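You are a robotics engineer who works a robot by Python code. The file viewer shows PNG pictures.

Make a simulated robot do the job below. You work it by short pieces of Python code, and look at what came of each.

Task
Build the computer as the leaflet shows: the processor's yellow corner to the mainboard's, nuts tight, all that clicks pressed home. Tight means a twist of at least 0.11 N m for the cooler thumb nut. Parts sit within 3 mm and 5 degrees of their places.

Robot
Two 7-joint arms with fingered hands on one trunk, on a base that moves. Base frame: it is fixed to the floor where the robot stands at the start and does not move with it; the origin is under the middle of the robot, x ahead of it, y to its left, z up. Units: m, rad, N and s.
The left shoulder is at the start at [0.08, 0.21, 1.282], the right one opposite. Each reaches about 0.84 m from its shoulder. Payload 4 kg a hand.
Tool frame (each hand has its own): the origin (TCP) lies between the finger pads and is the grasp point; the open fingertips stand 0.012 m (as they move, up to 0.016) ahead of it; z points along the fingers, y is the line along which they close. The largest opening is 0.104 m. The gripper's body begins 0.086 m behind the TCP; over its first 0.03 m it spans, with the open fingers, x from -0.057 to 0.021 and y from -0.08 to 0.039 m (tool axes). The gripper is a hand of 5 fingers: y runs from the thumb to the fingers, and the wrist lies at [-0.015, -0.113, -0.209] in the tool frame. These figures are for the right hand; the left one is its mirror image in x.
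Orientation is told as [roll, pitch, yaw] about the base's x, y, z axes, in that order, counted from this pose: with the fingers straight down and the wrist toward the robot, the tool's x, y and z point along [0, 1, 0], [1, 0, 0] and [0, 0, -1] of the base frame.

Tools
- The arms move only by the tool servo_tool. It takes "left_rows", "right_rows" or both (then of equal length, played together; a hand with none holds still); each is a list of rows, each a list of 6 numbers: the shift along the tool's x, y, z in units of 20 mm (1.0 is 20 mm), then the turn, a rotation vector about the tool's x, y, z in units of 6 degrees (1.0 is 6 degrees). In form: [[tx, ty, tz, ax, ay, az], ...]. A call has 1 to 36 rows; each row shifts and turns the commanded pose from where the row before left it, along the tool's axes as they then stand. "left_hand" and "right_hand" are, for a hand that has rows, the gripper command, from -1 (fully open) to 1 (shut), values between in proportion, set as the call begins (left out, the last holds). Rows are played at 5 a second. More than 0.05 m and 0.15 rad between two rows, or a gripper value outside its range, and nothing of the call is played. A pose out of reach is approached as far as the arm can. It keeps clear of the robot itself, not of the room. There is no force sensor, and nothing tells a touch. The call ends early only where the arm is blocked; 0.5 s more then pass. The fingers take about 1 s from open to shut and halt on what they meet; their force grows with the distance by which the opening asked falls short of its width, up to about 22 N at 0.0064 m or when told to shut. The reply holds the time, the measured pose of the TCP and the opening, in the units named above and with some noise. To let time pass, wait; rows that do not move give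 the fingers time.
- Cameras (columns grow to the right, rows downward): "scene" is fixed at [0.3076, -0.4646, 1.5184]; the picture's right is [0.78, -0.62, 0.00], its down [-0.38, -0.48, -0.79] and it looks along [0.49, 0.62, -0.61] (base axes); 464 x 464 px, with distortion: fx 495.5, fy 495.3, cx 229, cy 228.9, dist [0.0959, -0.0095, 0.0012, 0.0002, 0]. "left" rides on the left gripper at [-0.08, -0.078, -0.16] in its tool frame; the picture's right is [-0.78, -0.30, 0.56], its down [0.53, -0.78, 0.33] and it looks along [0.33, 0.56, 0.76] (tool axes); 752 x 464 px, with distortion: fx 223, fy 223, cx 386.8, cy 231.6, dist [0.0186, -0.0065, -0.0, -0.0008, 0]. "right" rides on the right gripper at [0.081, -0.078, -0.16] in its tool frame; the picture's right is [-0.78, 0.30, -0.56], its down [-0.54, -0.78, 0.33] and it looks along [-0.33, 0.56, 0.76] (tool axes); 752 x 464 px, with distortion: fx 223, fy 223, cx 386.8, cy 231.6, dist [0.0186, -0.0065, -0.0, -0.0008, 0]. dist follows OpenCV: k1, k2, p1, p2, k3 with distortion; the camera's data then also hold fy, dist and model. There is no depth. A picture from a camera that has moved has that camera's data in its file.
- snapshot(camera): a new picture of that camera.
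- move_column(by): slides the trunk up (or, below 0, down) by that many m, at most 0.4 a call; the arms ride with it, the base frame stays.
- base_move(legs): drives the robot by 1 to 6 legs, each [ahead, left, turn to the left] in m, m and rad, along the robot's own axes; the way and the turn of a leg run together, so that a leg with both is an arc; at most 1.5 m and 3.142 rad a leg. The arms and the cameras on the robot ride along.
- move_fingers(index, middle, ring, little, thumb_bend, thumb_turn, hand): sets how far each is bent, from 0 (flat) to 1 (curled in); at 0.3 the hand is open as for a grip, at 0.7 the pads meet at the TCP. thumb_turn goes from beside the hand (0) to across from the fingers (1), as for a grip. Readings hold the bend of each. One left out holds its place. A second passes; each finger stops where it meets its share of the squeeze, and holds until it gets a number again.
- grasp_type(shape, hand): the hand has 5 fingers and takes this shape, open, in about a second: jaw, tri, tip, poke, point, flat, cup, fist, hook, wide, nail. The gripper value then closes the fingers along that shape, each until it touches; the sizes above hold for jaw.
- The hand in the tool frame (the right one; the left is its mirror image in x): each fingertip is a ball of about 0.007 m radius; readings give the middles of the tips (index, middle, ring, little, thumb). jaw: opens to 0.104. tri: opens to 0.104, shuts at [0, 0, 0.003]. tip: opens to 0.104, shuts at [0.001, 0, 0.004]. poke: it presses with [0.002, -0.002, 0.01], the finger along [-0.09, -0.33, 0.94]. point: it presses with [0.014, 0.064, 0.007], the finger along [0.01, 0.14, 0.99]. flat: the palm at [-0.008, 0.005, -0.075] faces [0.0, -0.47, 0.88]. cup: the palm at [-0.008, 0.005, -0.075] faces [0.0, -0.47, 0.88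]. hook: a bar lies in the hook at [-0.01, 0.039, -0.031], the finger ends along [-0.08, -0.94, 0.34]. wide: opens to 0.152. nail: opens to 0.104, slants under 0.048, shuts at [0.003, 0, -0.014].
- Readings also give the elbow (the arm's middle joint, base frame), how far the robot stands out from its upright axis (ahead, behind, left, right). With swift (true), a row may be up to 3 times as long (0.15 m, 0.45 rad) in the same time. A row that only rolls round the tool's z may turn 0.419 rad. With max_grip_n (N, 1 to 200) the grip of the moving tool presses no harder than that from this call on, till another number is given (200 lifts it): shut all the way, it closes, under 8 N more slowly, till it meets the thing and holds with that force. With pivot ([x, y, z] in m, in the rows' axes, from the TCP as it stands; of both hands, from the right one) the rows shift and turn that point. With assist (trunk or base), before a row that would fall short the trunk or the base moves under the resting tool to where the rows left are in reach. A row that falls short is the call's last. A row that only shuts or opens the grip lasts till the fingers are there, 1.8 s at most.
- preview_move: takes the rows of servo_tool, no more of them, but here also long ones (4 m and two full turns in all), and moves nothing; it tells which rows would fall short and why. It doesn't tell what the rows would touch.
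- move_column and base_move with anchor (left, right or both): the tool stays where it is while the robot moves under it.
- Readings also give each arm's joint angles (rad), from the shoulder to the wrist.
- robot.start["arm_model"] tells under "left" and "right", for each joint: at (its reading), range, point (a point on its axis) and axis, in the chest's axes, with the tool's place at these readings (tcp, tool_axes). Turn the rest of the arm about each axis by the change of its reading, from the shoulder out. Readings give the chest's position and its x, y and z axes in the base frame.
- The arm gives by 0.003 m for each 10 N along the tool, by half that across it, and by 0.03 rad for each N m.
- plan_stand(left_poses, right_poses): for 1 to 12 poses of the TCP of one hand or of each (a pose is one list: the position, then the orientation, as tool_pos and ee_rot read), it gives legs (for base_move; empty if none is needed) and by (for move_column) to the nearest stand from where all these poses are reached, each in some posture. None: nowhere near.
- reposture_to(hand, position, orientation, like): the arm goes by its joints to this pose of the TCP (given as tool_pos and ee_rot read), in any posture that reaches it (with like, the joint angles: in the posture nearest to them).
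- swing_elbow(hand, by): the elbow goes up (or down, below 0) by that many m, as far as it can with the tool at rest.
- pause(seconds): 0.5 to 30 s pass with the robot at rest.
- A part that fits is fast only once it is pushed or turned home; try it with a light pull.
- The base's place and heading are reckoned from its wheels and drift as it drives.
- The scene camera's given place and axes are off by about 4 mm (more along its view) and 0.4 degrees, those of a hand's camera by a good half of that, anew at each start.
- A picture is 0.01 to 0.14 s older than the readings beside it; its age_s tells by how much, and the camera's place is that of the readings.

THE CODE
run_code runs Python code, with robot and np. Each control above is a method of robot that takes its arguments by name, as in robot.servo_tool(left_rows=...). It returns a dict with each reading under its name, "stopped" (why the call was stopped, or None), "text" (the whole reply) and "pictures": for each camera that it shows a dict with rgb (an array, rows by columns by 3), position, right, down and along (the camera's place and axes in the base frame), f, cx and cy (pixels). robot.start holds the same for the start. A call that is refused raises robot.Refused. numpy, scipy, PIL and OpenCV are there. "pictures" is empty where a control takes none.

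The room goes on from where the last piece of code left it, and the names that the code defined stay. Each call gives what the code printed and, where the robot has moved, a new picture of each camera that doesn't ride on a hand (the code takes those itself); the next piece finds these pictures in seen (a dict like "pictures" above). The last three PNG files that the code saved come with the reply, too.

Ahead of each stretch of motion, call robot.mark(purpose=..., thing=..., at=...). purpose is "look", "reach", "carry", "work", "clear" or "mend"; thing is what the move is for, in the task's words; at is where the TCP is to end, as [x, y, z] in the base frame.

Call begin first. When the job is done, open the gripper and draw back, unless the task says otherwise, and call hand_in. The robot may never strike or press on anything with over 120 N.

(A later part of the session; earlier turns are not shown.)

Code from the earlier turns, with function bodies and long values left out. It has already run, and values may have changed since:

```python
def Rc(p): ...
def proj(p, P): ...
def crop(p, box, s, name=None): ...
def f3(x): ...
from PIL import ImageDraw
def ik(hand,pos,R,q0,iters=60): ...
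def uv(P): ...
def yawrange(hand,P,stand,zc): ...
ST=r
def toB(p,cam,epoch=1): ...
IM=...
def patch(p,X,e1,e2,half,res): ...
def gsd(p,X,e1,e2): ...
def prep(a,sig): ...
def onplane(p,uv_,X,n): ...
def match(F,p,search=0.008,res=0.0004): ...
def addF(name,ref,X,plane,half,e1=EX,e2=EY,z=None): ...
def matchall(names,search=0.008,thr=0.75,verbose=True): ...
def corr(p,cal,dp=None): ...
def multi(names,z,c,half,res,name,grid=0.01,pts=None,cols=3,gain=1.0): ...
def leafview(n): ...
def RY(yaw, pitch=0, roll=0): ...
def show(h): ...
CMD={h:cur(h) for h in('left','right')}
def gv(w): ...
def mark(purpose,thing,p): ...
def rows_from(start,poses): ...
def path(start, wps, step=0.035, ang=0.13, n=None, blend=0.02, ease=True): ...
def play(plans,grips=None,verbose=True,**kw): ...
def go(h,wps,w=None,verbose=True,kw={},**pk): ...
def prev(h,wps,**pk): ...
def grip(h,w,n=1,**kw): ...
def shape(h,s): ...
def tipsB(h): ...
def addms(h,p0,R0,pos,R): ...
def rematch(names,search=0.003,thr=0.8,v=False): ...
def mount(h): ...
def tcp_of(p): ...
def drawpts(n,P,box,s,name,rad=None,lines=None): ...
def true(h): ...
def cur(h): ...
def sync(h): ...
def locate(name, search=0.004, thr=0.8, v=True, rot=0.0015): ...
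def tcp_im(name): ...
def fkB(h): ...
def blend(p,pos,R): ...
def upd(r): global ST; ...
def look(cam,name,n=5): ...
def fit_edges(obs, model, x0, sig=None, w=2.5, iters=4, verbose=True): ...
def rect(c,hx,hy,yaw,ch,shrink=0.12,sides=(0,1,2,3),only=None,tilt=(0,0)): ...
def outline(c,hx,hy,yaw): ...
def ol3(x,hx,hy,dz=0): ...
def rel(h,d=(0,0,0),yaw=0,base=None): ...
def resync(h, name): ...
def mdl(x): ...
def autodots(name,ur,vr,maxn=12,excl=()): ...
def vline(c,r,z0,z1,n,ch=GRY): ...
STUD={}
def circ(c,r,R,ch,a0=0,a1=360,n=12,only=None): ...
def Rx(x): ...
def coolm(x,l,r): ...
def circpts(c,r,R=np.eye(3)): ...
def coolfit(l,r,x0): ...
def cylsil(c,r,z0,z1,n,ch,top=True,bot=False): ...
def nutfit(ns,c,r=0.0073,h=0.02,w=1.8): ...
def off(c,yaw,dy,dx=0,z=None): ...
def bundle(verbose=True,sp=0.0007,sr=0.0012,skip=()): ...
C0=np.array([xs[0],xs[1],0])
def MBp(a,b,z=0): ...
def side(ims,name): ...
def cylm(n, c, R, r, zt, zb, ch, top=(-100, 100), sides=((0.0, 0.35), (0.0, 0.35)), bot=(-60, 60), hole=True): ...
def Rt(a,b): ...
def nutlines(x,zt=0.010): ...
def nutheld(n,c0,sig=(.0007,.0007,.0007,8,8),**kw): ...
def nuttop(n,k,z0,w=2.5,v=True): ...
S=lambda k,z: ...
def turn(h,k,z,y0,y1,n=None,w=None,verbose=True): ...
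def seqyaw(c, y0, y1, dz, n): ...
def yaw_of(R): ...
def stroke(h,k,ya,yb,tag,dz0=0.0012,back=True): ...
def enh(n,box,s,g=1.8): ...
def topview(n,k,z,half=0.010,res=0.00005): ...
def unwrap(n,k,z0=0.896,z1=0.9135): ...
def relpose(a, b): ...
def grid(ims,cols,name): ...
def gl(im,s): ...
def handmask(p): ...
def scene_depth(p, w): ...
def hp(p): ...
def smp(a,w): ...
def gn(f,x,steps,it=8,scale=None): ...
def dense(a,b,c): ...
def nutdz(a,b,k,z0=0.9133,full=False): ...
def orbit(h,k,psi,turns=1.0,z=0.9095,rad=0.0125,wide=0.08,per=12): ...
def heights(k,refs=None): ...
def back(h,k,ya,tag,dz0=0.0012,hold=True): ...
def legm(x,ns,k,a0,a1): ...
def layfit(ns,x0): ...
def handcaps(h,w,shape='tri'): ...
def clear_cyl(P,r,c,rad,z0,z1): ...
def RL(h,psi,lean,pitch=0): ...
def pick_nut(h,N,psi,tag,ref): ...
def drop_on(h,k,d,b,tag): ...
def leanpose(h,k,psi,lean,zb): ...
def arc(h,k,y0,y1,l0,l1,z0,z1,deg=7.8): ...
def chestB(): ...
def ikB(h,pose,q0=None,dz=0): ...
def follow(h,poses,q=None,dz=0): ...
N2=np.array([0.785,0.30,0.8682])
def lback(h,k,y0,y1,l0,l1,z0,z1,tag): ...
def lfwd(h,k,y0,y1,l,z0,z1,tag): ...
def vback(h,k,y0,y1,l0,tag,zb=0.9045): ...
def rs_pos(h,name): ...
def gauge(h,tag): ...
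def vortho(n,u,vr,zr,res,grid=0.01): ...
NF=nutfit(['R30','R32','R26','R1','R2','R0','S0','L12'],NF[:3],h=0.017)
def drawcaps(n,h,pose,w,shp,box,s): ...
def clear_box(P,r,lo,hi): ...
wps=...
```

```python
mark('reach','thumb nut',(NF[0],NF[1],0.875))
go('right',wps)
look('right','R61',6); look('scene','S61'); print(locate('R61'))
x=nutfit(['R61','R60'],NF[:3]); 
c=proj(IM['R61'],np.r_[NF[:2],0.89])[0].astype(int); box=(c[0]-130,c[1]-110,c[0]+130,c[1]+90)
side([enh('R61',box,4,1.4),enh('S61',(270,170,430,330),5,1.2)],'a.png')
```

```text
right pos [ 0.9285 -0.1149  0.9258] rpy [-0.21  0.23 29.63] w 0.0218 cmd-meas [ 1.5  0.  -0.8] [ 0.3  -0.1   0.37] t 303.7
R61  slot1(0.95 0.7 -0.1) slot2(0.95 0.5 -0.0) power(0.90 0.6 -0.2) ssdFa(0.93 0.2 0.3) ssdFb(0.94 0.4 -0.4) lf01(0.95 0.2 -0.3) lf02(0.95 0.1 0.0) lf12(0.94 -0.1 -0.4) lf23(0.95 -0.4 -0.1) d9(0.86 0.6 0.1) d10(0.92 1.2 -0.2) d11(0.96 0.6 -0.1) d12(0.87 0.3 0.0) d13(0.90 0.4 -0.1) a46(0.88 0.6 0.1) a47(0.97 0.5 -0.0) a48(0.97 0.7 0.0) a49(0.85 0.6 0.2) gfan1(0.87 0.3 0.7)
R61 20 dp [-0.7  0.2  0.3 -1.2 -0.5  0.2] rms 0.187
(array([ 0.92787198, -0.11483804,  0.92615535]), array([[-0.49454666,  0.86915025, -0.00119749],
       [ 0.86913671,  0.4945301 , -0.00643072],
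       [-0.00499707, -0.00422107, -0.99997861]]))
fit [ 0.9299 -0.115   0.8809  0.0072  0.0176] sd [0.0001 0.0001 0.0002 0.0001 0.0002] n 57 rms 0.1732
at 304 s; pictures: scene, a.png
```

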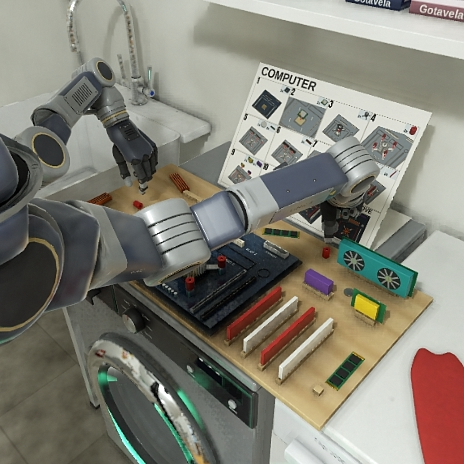

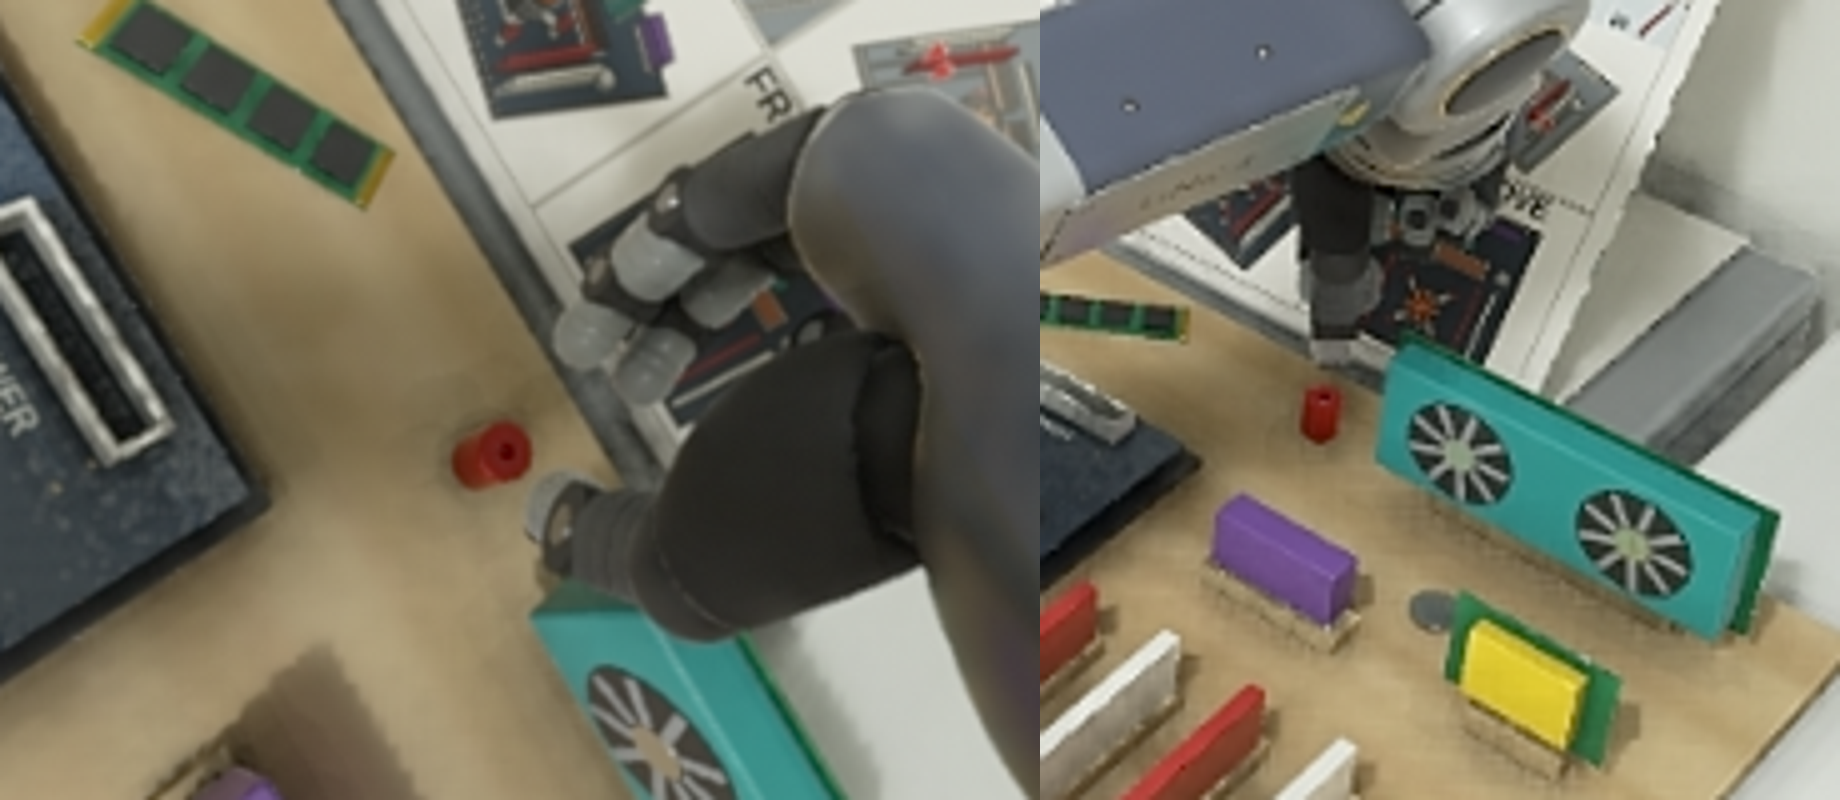

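```python
print(ST['right_elbow'])
P=tcp_im('R61')
gp=[np.array([[0.9095,-0.150,0.88],[0.9095,-0.150,0.93],[0.9095,-0.2885,0.93]]),np.array([[0.925,-0.1445,0.88],[0.925,-0.1445,0.933],[0.925,-0.2945,0.933]])]
box=(305,185,375,265)
a=drawcaps('S61','right',P,0.022,'tri',box,12); b=enh('S61',box,12,1.6); d=ImageDraw.Draw(b)
for L in gp: d.line([tuple(w) for w in (proj(IM['S61'],L)-box[:2]+0.5)*12-0.5],fill=(255,0,255))
side([a,b],'a.png')
C=handcaps('right',0.025)
for psi in (22,26,30,34):
  for lean in (0,-5,-10):
    R=RL('right',psi,lean); p=np.r_[NF[:2],0.8715]-R[:,2]*0.0035; X=p+C[:,:3]@R.T
    cl=[min(clear_box(X[s],C[s,3],(0.9095,-0.2885,0.86),(0.924,-0.150,0.930)),clear_box(X[s],C[s,3],(0.923,-0.2945,0.86),(0.927,-0.1445,0.933))) for s in (slice(0,36),slice(36,54),slice(54,72),slice(72,90))]
    print(psi,lean,np.round(np.array(cl)*1e3,1))
```

```text
[0.5553, -0.0202, 1.115]
22 0 [30.5 14.1  0.4  4.8]
22 -5 [30.5 17.1  1.4  3. ]
22 -10 [30.5 17.2  3.7  1.1]
26 0 [31.7 11.6  2.2  7.5]
26 -5 [31.7 14.7  2.7  5.4]
26 -10 [31.7 15.7  4.5  3.2]
30 0 [32.8  8.7  4.1 10.2]
30 -5 [32.8 12.2  4.1  7.7]
30 -10 [32.8 14.3  5.4  5.2]
34 0 [33.9  5.9  5.9 12.7]
34 -5 [33.9  9.6  5.6  9.9]
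34 -10 [33.9 12.3  6.4  7.2]
at 304 s; pictures: a.png
```

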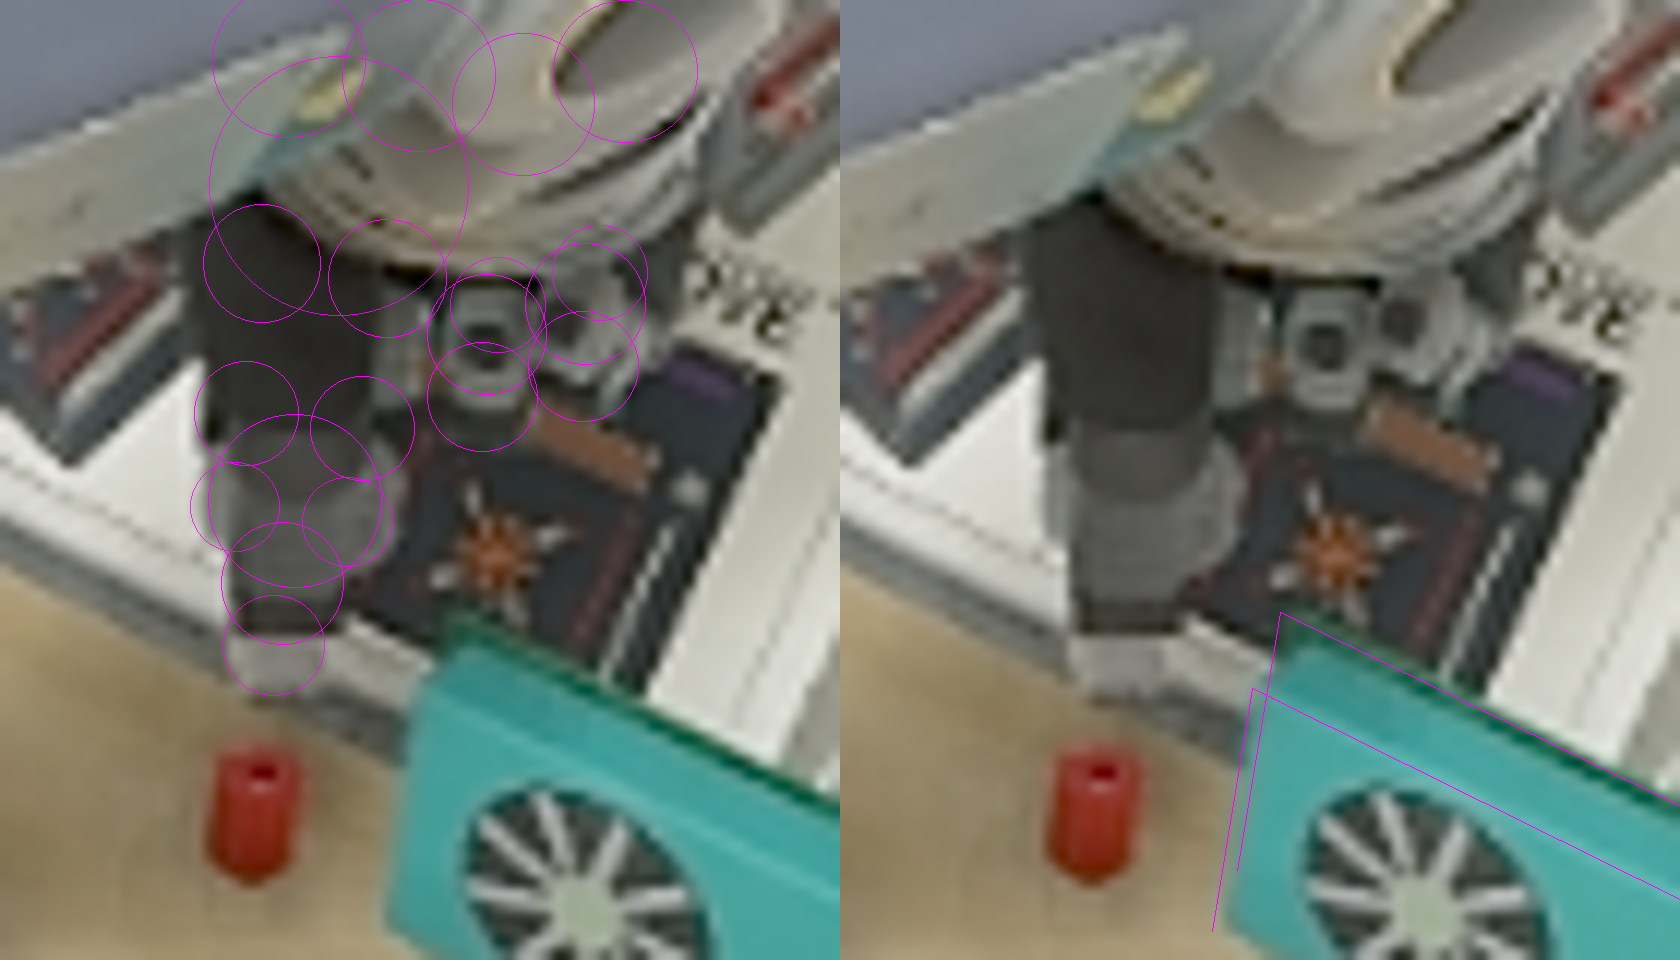

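```python
NF=x.copy()
resync('right','R61')
go('right',[(off(NF,32,0.0003,z=0.905),RY(32)),(off(NF,32,0.0003,z=0.8750),RY(32))],w=0.026,step=0.009,blend=0.005,verbose=False)
grip('right',0.0,max_grip_n=5,verbose=False)
look('right','R62',4); p,R=locate('R62',v=False); print('grip at',f3(p),np.round(np.array(ST['right_fingertips'])[[0,1,4]]*1e3,1).tolist(),ST['right_gripper_width'])
look('scene','S62')
c=proj(IM['R62'],np.r_[NF[:2],0.88])[0].astype(int); box=(c[0]-100,c[1]-80,c[0]+100,c[1]+80)
side([enh('R62',box,5,1.4),enh('S62',(290,180,430,320),6,1.2)],'a.png')
```

```text
resync [-2.1 -0.   1.2] [-0.37  0.07 -0.36]
grip at [ 0.9303 -0.1147  0.8751] [[9.8, 12.4, 4.3], [-7.8, 11.1, 3.3], [-0.3, -9.9, 4.0]] 0.0073
at 307 s; pictures: scene, a.png
```

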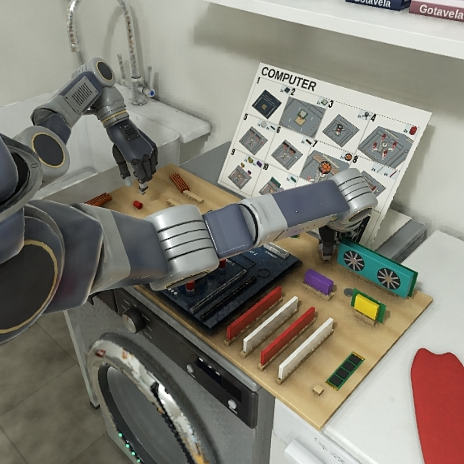

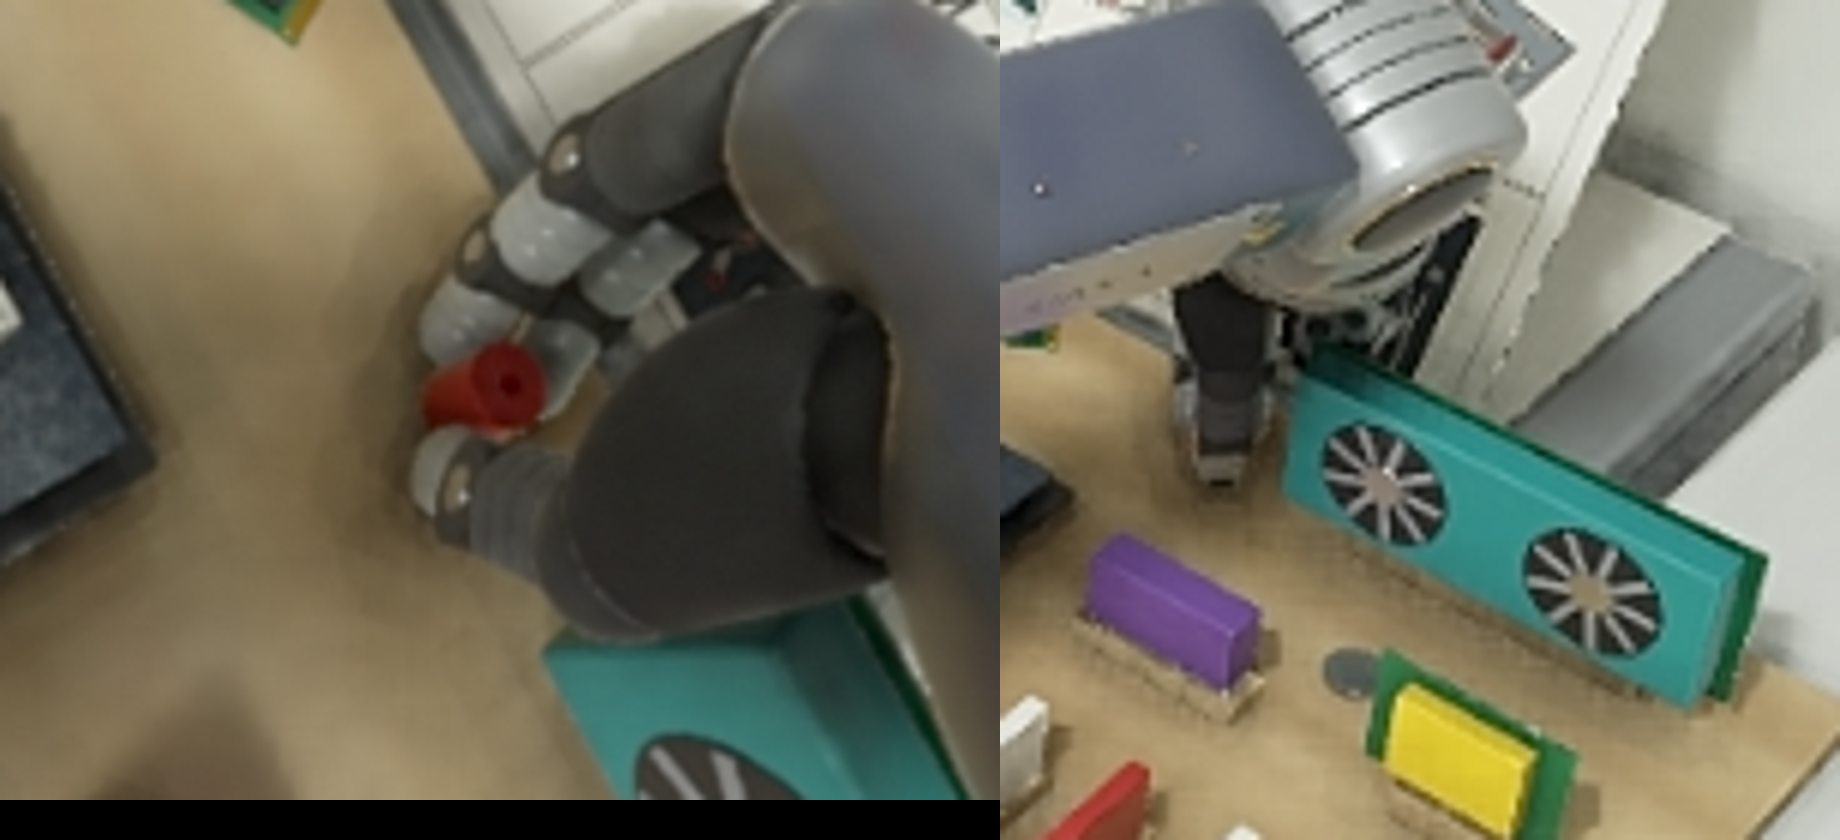

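```python
h='right'; k='FL'; psi=128
mark('carry','thumb nut',S(k,0.9085))
p0=CMD[h][0]
up=path(CMD[h],[((p0[0],p0[1]+0.002,0.915),RY(32))],step=0.012,n=4,ease=False)
wps=[((p0[0]-0.005,p0[1]+0.01,0.95),RY(35)),((0.775,0.06,0.965),RY(118)),(S(k,0.95),RY(psi)),(S(k,0.924),RY(psi))]
pl=up+path(up[-1],wps,step=0.03,blend=0.015)
r=robot.preview_move(right_rows=rows_from(CMD[h],pl)); print(len(pl),r['text'])
print(follow(h,pl))
C=handcaps('right',0.01)
print([round(clear_cyl(p+C[:,:3]@R.T,C[:,3],C0,0.0283,0.88,0.9327)*1e3) for p,R in pl[-10:]])
```

```text
21 every row is in reach
right fingertips at the last pose, as now bent (base frame): [[0.712, 0.178, 0.921], [0.724, 0.19, 0.921], [0.749, 0.189, 0.982], [0.757, 0.196, 0.989], [0.735, 0.169, 0.922]]
('.....................', array([-0.5 ,  1.07,  0.63,  0.57,  0.04, -1.84, -1.99]), array([ 0.5275, -0.0474,  1.124 ]))
[113, 96, 80, 66, 54, 45, 36, 21, 15, 15]
at 307 s; pictures: scene
```

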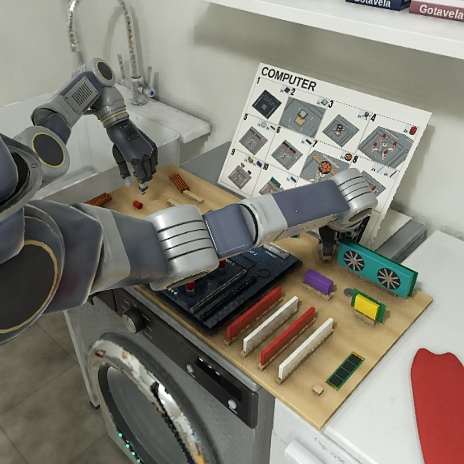

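```python
play({h:pl})
look(h,'R63',8); p,R=locate('R63'); 
xh,b=nutheld('R63',p+R@np.array([0.0004,0.0003,0.0042]))
print('bottom',f3(b),'stud',STUD[k],'d',np.round((np.array(STUD[k])-b[:2])*1e3,2))
c=proj(IM['R63'],S(k,0.91))[0].astype(int); box=(c[0]-55,c[1]-45,c[0]+55,c[1]+45)
drawpts('R63',np.array([S(k,0.9052)]),box,10,'a.png',lines=nutlines(xh))
```

```text
right pos [0.7445 0.0736 0.9239] rpy [-7.0000e-02 -4.6000e-01  1.2834e+02] w 0.0056 cmd-meas [-0.9  0.8  0.1] [-0.41 -0.23 -0.34] t 311.5
R63  ssd2(0.91 0.1 0.6) slot2(0.95 -0.4 0.4) caps(0.91 0.1 0.8) d0(0.96 0.1 0.5) d5(0.82 -0.2 0.5) d6(0.92 0.1 0.6) d7(0.91 -0.2 0.2) d8(0.87 -0.3 0.3) d9(0.92 -1.0 0.2) d10(0.86 0.2 0.4) d12(0.84 -1.1 0.5) d13(0.88 -0.5 0.4) a46(0.89 -0.6 0.4) a47(0.88 -0.6 -0.0) a48(0.90 -0.6 0.2) a50(0.82 -0.5 -0.1)
R63 16 dp [-0.1 -0.7  0.3  0.7 -0.4 -0.3] rms 0.2396
fit [ 0.7432  0.0741  0.9214  1.4928 -5.3675] sd [2.0000e-04 4.0000e-04 5.0000e-04 1.1479e+00 1.3820e+00] n 40 rms 0.1905
bottom [0.7442 0.0744 0.9112] stud [0.74359849 0.0743932 ] d [-0.58  0.02]
at 312 s; pictures: scene, a.png
```

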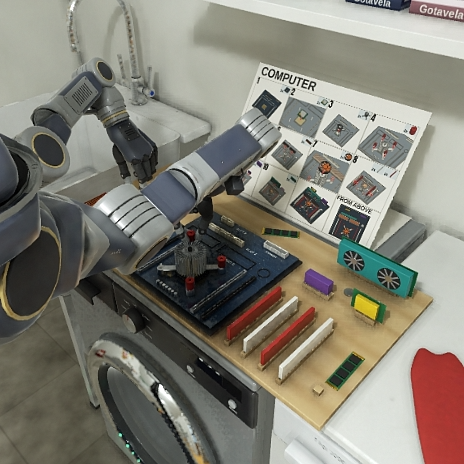

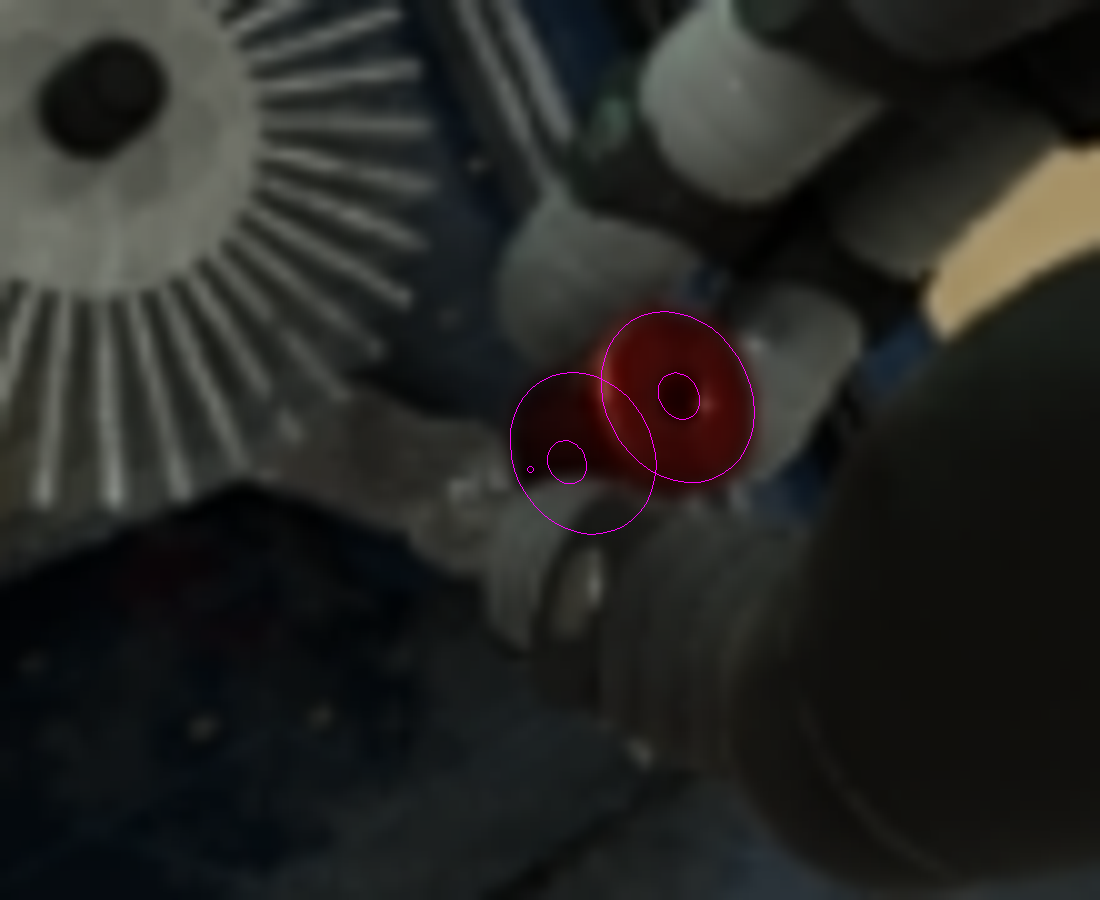

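```python
print(np.round(np.array(ST['right_fingertips'])[[0,1,4]]*1e3,1).tolist())
c=proj(IM['R63'],xh[:3])[0].astype(int); box=(c[0]-30,c[1]-25,c[0]+30,c[1]+25)
p2,R2=tcp_im('R62'); x2,b2=nutheld('R62',np.r_[NF[:2],0.871]); print(R2.T@(x2[:3]-p2)*1e3, R.T@(xh[:3]-p)*1e3, R2.T@Rt(*x2[3:])[:,2],R.T@Rt(*xh[3:])[:,2])
def chim(n,box,s):
    a=IM[n]['rgb']; r=np.clip((a[...,0]-a[...,1])/(a[...,0]+a[...,1]+8),0,1)*255; q=dict(IM[n]); q['rgb']=np.dstack([r,r,r]); return crop(q,box,s)
grid([enh('R62',box,12,1.5),enh('R63',box,12,2.2),chim('R62',box,12),chim('R63',box,12)],2,'a.png')
```

```text
[[9.8, 12.4, 4.3], [-8.5, 10.0, 3.7], [-0.3, -9.9, 4.0]]
fit [ 0.9312 -0.1134  0.872  -3.5274  1.0632] sd [4.0000e-04 2.0000e-04 5.0000e-04 1.3510e+00 1.2026e+00] n 40 rms 0.161
[0.57372522 1.50787324 3.08393391] [0.33207154 1.65071992 2.85609342] [ 0.04195772  0.05304064 -0.9977105 ] [ 0.08750362  0.04584415 -0.99510875]
at 312 s; pictures: a.png
```

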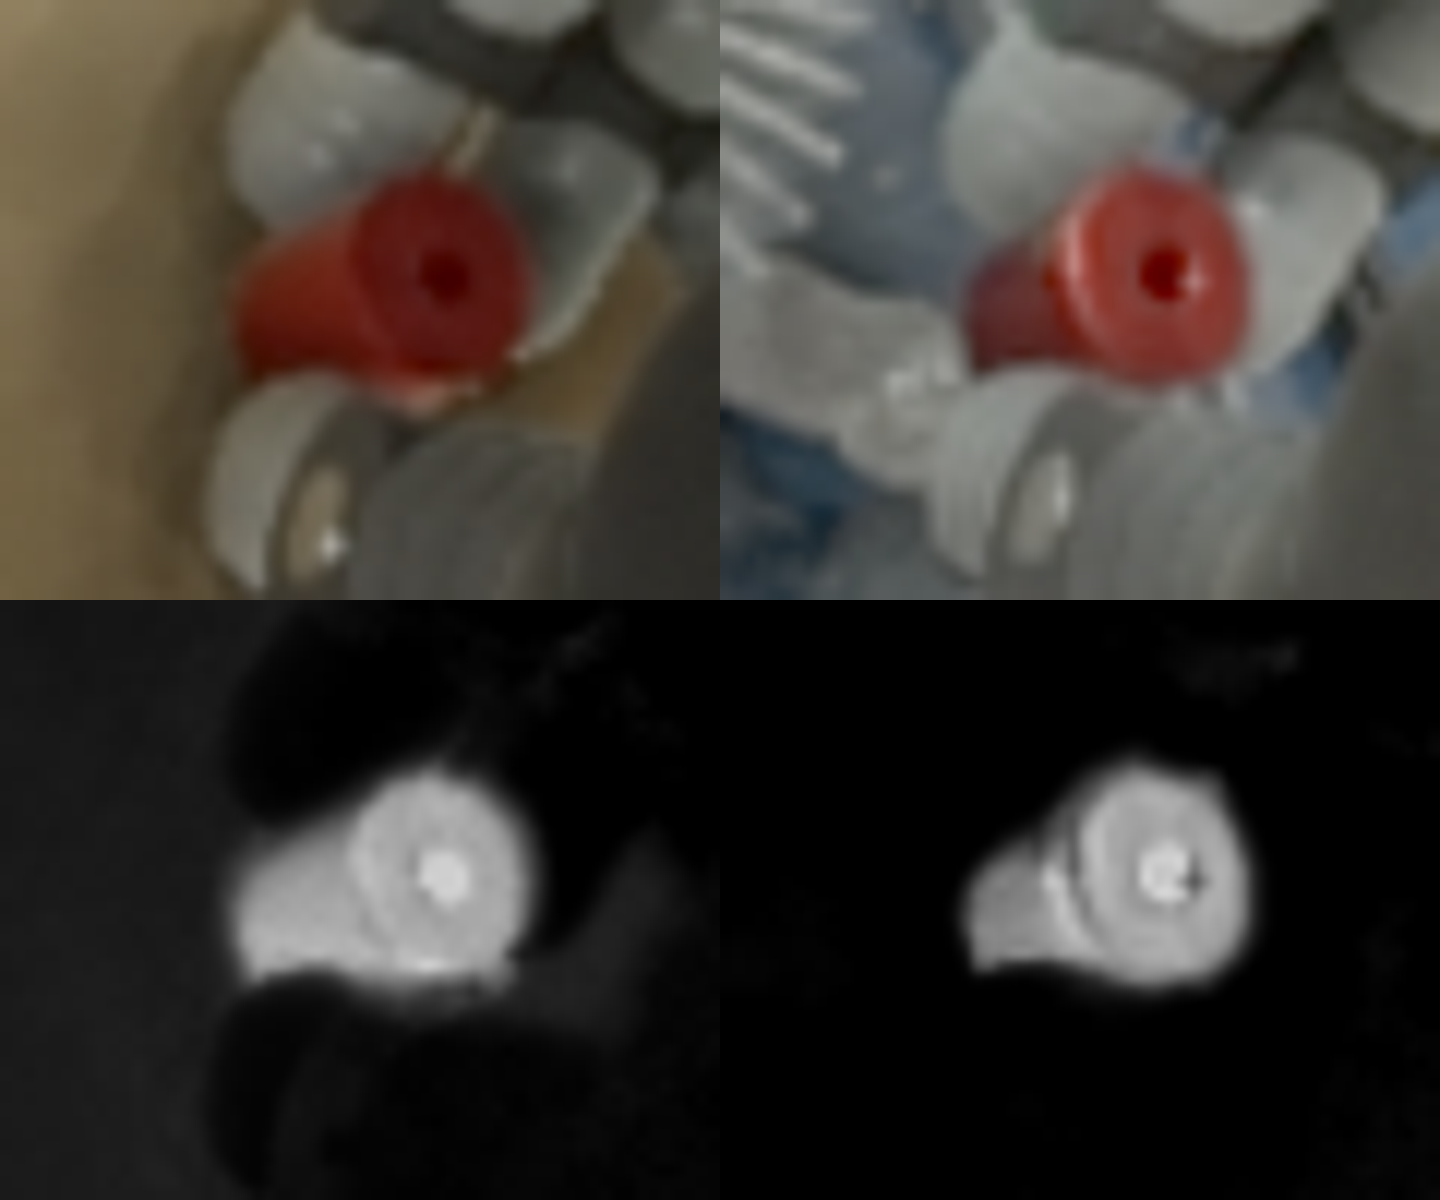

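```python
p,z=drop_on(h,k,(-0.0004,0.0001),b,'R64')
c=proj(IM['R64'],S(k,0.912))[0].astype(int); box=(c[0]-40,c[1]-30,c[0]+40,c[1]+30)
x4,b4=nutheld('R64',np.r_[STUD[k],z-0.01]); print(f3(b4)); pp,RR=tcp_im('R64'); print(RR.T@(x4[:3]-pp)*1e3)
enh('R64',box,12,2.2).save('a.png')
```

```text
nut FL top [ 9.183e-01 -1.000e-04  0.000e+00]
[0.7436 0.0737 0.9155] [[9.3, 10.6, 4.7], [-8.5, 10.0, 3.7], [-0.3, -9.9, 4.0]]
fit [  0.743    0.0747   0.9085  -0.4107 -11.2997] sd [4.0000e-04 6.0000e-04 6.0000e-04 3.6396e+00 3.1850e+00] n 12 rms 0.2944
[0.745  0.0746 0.8984]
[-0.11814078  1.09050236  6.9778528 ]
at 313 s; pictures: scene, a.png
```

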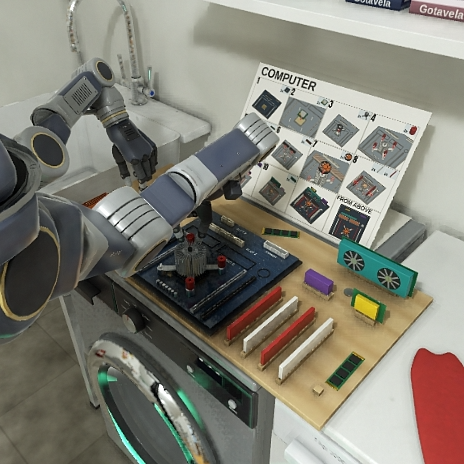

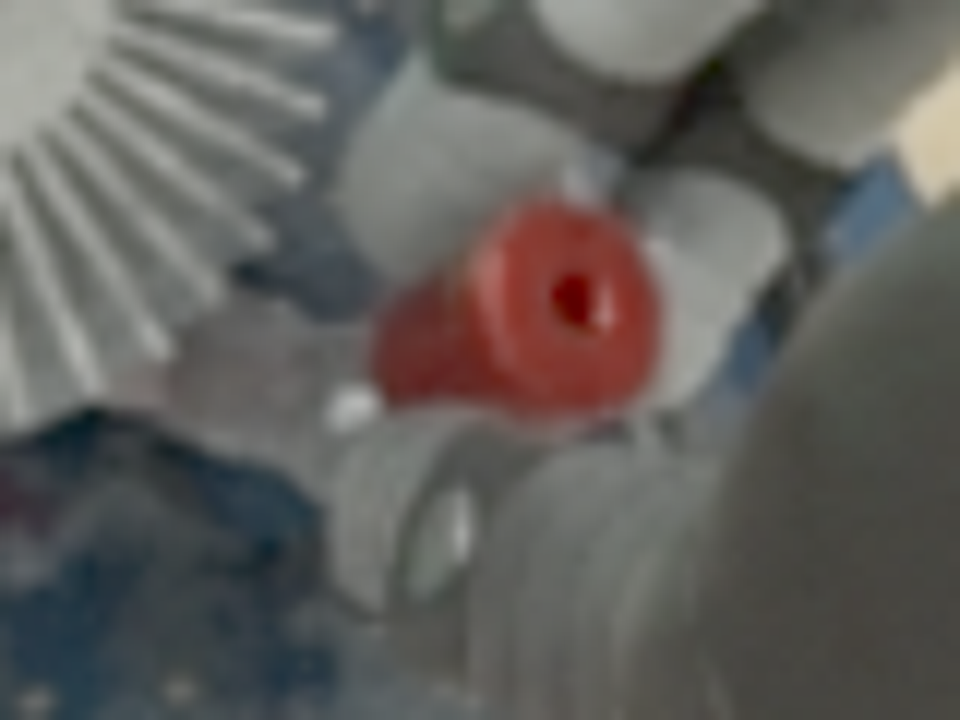

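```python
look(h,'R65',10); p,R=locate('R65'); print(f3(p),f3(CMD[h][0]),f3(tcp_im('R63')[0]),f3(IM['R63']['cmd'][h][0]))
x4,b4=nutheld('R65',p+R@np.array([0.0003,0.0015,0.0028])); print(f3(b4),R.T@(x4[:3]-p)*1e3,STUD[k])
c=proj(IM['R63'],xh[:3])[0].astype(int); box=(c[0]-30,c[1]-25,c[0]+30,c[1]+25)
IM['tmp']=dict(IM['R65']); IM['tmp']['rgb']=255*(np.clip(IM['R65']['rgb'],0,255)/255)**(1/2.2)
grid([enh('R63',box,12,2.2),drawpts('tmp',np.array([S(k,0.9052),S(k,0.8914)]),box,12,None,lines=nutlines(x4)),chim('R63',box,12),chim('R65',box,12)],2,'a.png')
```

```text
R65  ssd2(0.91 0.8 0.6) slot2(0.94 0.6 0.4) caps(0.89 0.5 1.2) d0(0.97 0.8 0.6) d5(0.84 0.5 0.8) d6(0.90 0.8 0.7) d7(0.94 0.2 1.3) d9(0.94 0.4 0.3) d10(0.88 0.9 0.5) d12(0.87 0.2 0.6) d13(0.89 0.4 0.3) a46(0.83 0.3 1.0) a47(0.94 0.5 0.7) a48(0.85 0.9 0.3)
R65 14 dp [-0.8 -0.5 -0.2 -0.2 -1.   1. ] rms 0.1648
[0.7436 0.0737 0.9155] [0.7432 0.0745 0.9128] [0.7445 0.073  0.9243] [0.7436 0.0744 0.924 ]
fit [ 0.7424  0.0751  0.9134 -0.3809 -5.3812] sd [2.0000e-04 4.0000e-04 5.0000e-04 1.1002e+00 1.3690e+00] n 40 rms 0.1581
[0.7434 0.0751 0.9032] [0.05456901 1.84343361 2.10879105] [0.74359849 0.0743932 ]
at 313 s; pictures: a.png
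```

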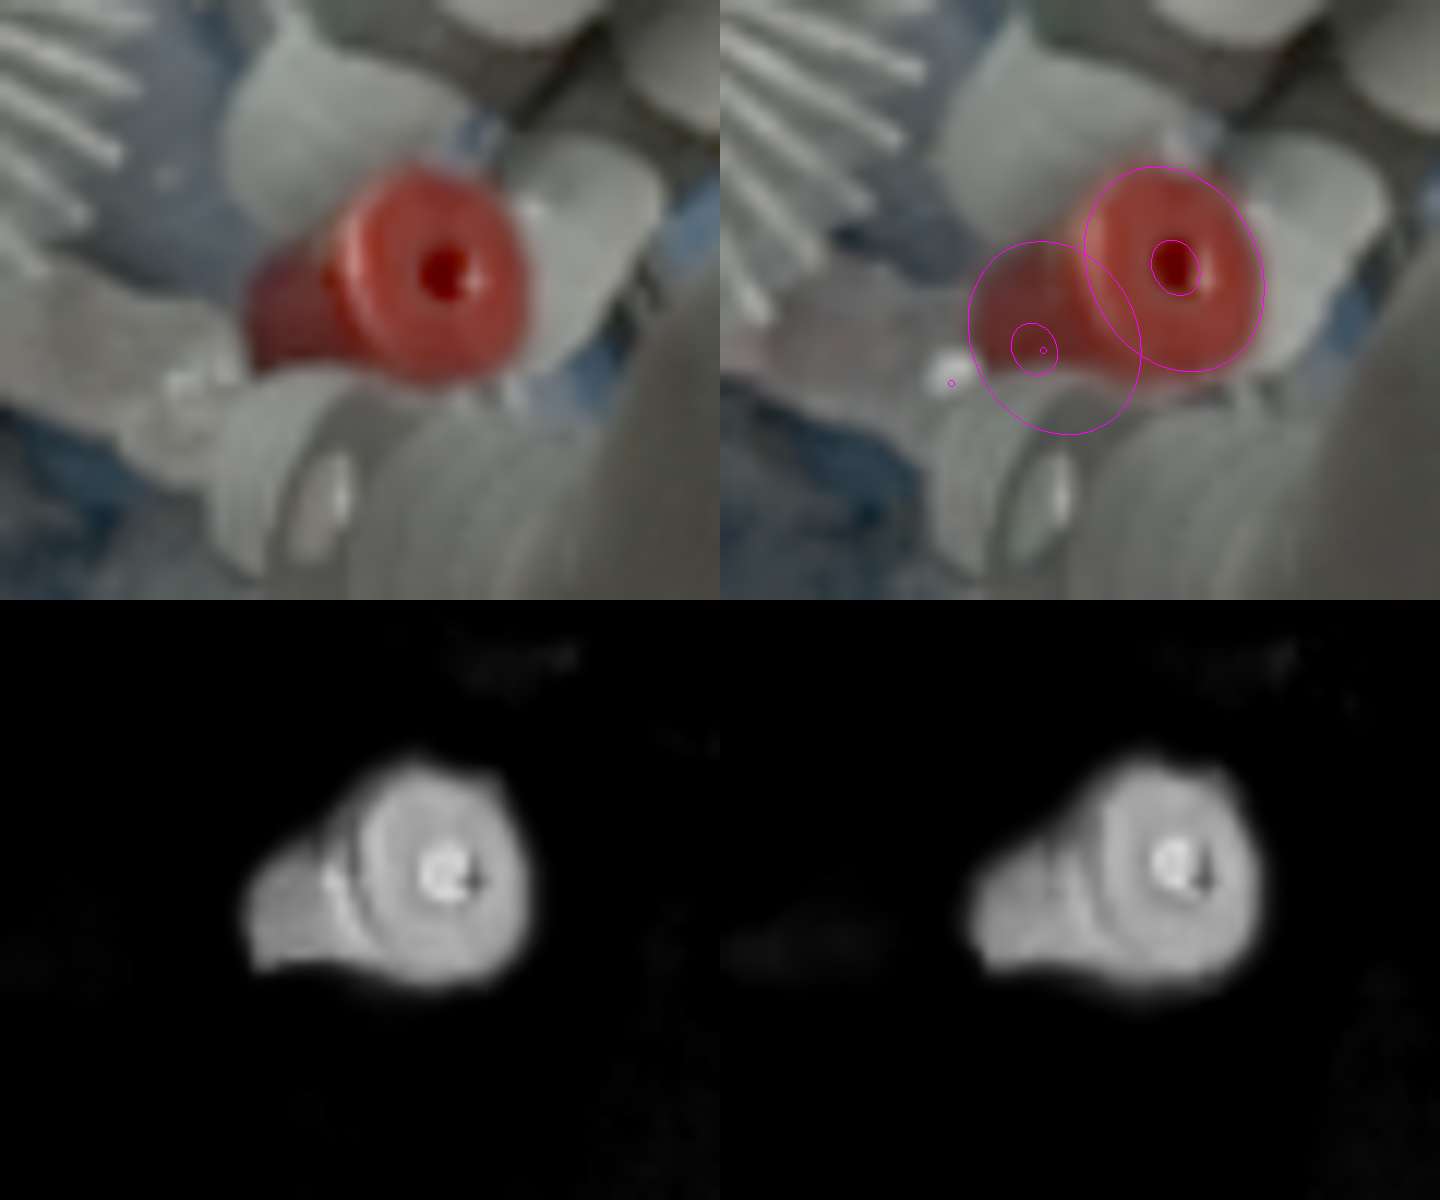

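```python
go(h,[rel(h,(0.0012,-0.0007,0.0003))],n=2,ease=False,verbose=False)
look(h,'R66',10); p,R=locate('R66',v=False); print(f3(p),f3(CMD[h][0]))
x4,b4=nutheld('R66',p+R@np.array([0.0003,0.0015,0.0024])); print(f3(b4),R.T@(x4[:3]-p)*1e3,STUD[k])
IM['tmp']=dict(IM['R66']); IM['tmp']['rgb']=255*(np.clip(IM['R66']['rgb'],0,255)/255)**(1/2.2)
side([enh('R65',box,12,2.2),drawpts('tmp',np.array([S(k,0.9052),S(k,0.8914)]),box,12,None,lines=nutlines(x4))],'a.png')
```

```text
[0.7453 0.0727 0.9141] [0.7444 0.0738 0.9131]
fit [ 0.7443  0.0742  0.9119 -1.0633 -2.5822] sd [2.0000e-04 4.0000e-04 5.0000e-04 1.0823e+00 1.2802e+00] n 41 rms 0.1531
[0.7448 0.074  0.9016] [-0.17950252  1.84209543  2.16893648] [0.74359849 0.0743932 ]
at 314 s; pictures: scene, a.png
```

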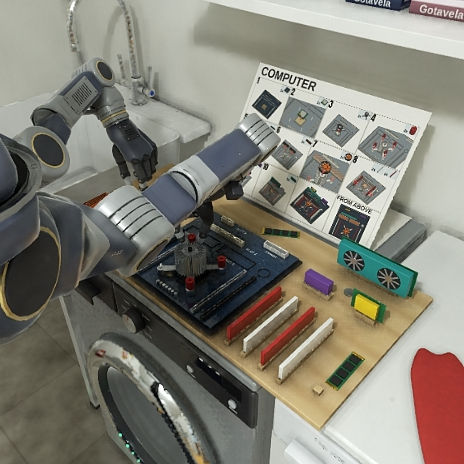

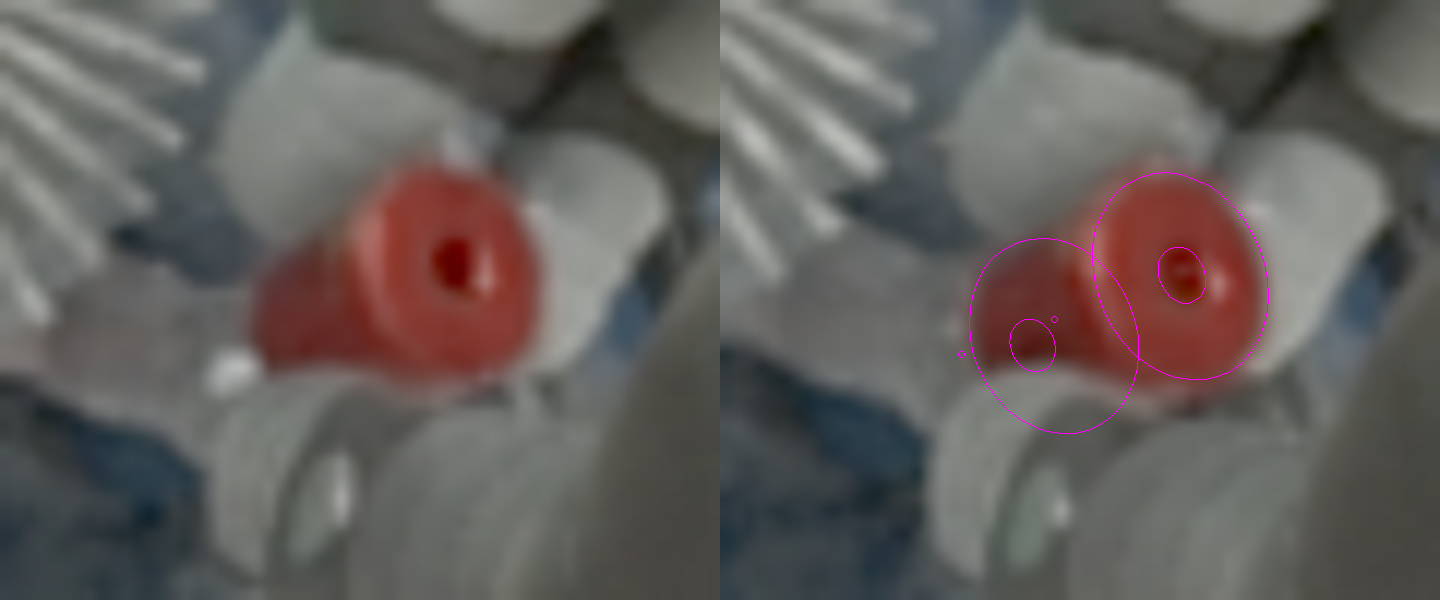

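```python
go(h,[rel(h,(-0.0003,0.0,-0.008))],n=4,ease=False,verbose=False)
look(h,'R67',10); p,R=locate('R67',v=False); print(f3(p),f3(CMD[h][0]))
x4,b4=nutheld('R67',p+R@np.array([0.0,0.0015,0.0022])); print(f3(b4),R.T@(x4[:3]-p)*1e3,STUD[k]); nuttop('R67',k,x4[2]+0.01)
IM['tmp']=dict(IM['R67']); IM['tmp']['rgb']=255*(np.clip(IM['R67']['rgb'],0,255)/255)**(1/2.2)
side([enh('R66',box,12,2.2),drawpts('tmp',np.array([S(k,0.9052),S(k,0.8914)]),box,12,None,lines=nutlines(x4))],'a.png')
```

```text
[0.7446 0.0726 0.9065] [0.7441 0.0738 0.9051]
fit [ 0.7437  0.0739  0.9046  3.0693 -1.1243] sd [2.0000e-04 4.0000e-04 5.0000e-04 9.7610e-01 1.1902e+00] n 41 rms 0.2061
[0.7439 0.0744 0.8943] [-0.076511    1.56768824  1.89147778] [0.74359849 0.0743932 ]
nut FL top [ 9.134e-01 -1.000e-04 -0.000e+00]
at 315 s; pictures: scene, a.png
```

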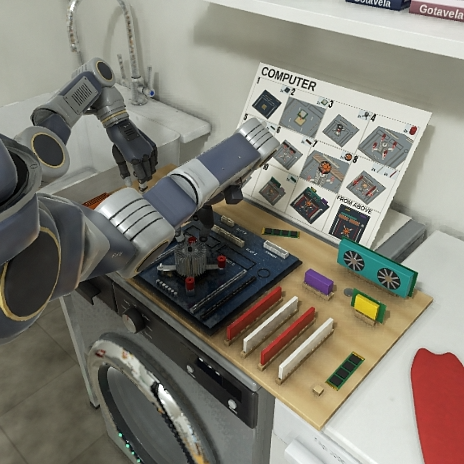

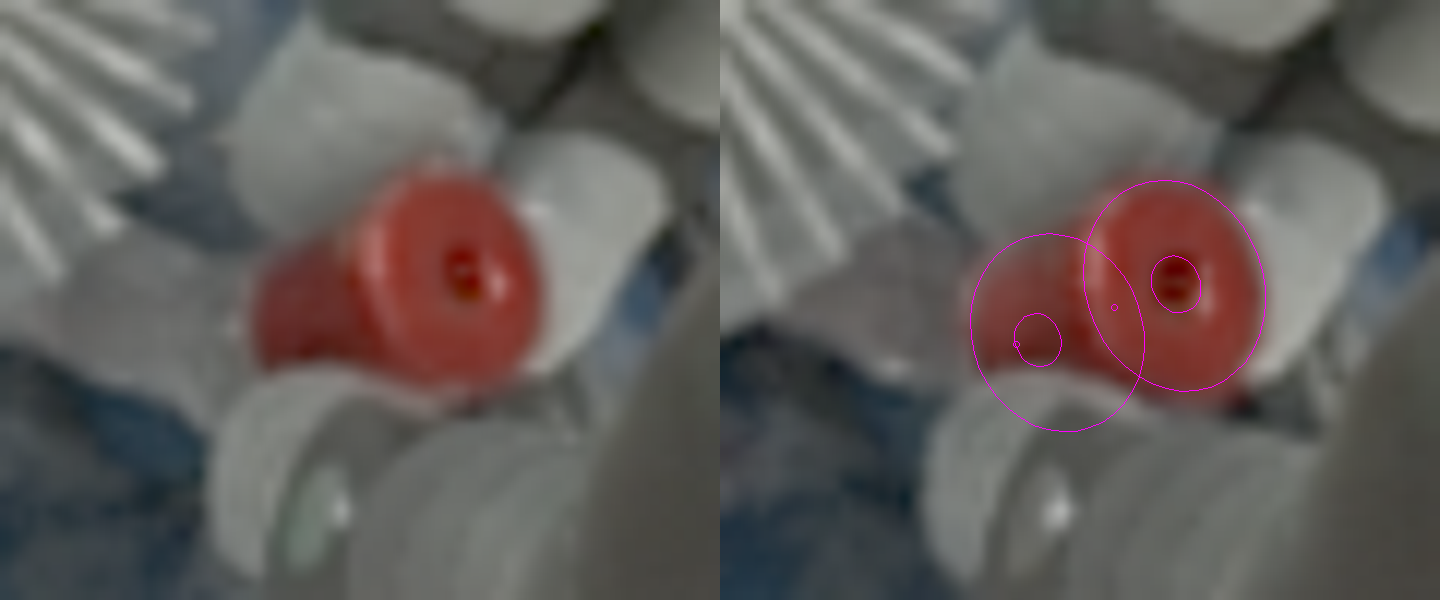

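```python
mark('work','thumb nut',S(k,0.9045))
c=CMD[h]; play({h:[c]+seqyaw(c,128,96,-0.0008,4)},{h:1.0},verbose=False,max_grip_n=200)
look(h,'FL1b',3); p,R=locate('FL1b',v=False); print(f3(p),np.round(np.array(ST[h+'_fingertips'])[[0,1,4]]*1e3,1).tolist()); nuttop('FL1b',k,0.9134)
PK=np.array([0.80,-0.235,0.985])
mark('clear','thumb nut',PK)
c=CMD[h]
wps=[((c[0][0]+0.001,c[0][1]+0.001,0.965),RY(98)),((0.79,-0.02,0.99),RY(70)),(PK,RY(10))]
pl=[c]+path(c,wps,step=0.035,blend=0.015)
print(robot.preview_move(right_rows=rows_from(c,pl))['text'])
C=handcaps('right',0.022)
print([round(clear_cyl(p+C[:,:3]@R.T,C[:,3],C0,0.0283,0.88,0.9327)*1e3) for p,R in pl[:10]])
```

```text
[0.7435 0.072  0.9062] [[9.1, 10.2, 4.2], [-8.1, 8.9, 3.1], [-1.6, -10.2, 3.5]]
nut FL top [ 0.9136  0.     -0.    ]
every row is in reach
right fingertips at the last pose, as now bent (base frame): [[0.833, -0.111, 0.98], [0.838, -0.127, 0.981], [0.83, -0.148, 1.049], [0.833, -0.159, 1.054], [0.817, -0.126, 0.981]]
[6, 8, 13, 29, 38, 47, 63, 79, 92, 109]
at 316 s; pictures: scene
```

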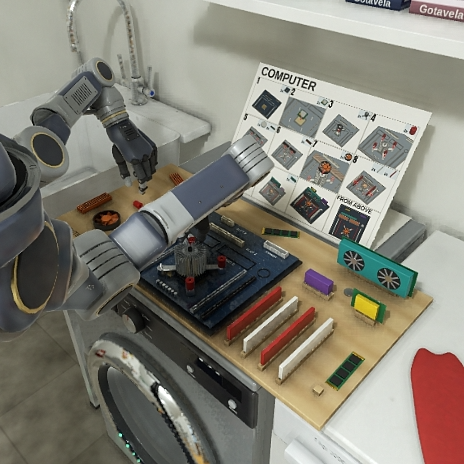

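```python
PK=np.array([0.835,-0.215,0.975])
mark('clear','thumb nut',PK)
c=CMD[h]
wps=[((c[0][0]+0.001,c[0][1]+0.001,0.965),RY(98)),((0.79,-0.02,0.99),RY(65)),(PK,RY(0))]
pl=[c]+path(c,wps,step=0.035,blend=0.015)
play({h:pl},{h:gv(0.022)})
look('right','R68',8); locate('R68'); look('scene','S68'); look('left','L68',8); locate('L68')
print(ST['right_elbow'],ST['left_elbow'])
crop(IM['R68'],(0,0,752,464),2,'a.png')
c=proj(IM['L68'],N2)[0].astype(int); box=(c[0]-50,c[1]-40,c[0]+50,c[1]+40)
drawpts('L68',np.array([N2]),box,10,'b.png')
```

```text
right pos [ 0.8363 -0.2148  0.9744] rpy [ 0.37 -0.35  0.11] w 0.0213 cmd-meas [-1.3 -0.2  0.6] [-0.37  0.35 -0.12] t 321.2
R68  slot1(0.93 0.3 0.5) slot2(0.97 0.3 0.7) power(0.92 0.3 0.5) ssdFa(0.94 0.4 1.0) ssdFb(0.94 0.4 0.3) lf02(0.95 0.3 0.5) lf13(0.94 0.2 0.2) d10(0.94 0.3 0.5) d11(0.85 0.1 0.5) d12(0.86 0.0 0.8) d13(0.89 0.1 0.4) ssdRa(0.91 -0.2 1.0) gfan1(0.89 -0.4 0.7)
R68 13 dp [ 0.2 -0.5  0.1 -0.9  0.8  1.5] rms 0.1766
L68  ssd2(0.85 2.5 0.1) caps(0.93 1.6 -1.2) ssdFa(0.82 1.7 -0.2) ssdFb(0.88 3.7 -2.7) lf02(0.94 1.4 1.2) lf11(0.90 1.0 0.8) lf12(0.94 0.9 1.0) lf13(0.94 1.1 1.2) lf21(0.97 0.6 1.1) lf22(0.94 0.8 1.1) lf23(0.96 0.5 2.2) d1(0.83 -3.5 -3.7) d7(0.87 1.4 -0.7) d8(0.93 1.4 -0.7) d9(0.93 2.9 -2.3) d10(0.90 2.8 -1.3) compL2a(0.82 1.4 -0.8) compL2b(0.88 1.1 -0.8) a46(0.89 2.3 -0.6)
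L68 20 dp [-1.3  0.6 -0.2  0.3  0.4 -1.3] rms 0.2071
[0.5002, 0.0087, 1.0808] [0.5124, 0.3169, 1.1032]
at 321 s; pictures: scene, a.png, b.png
```

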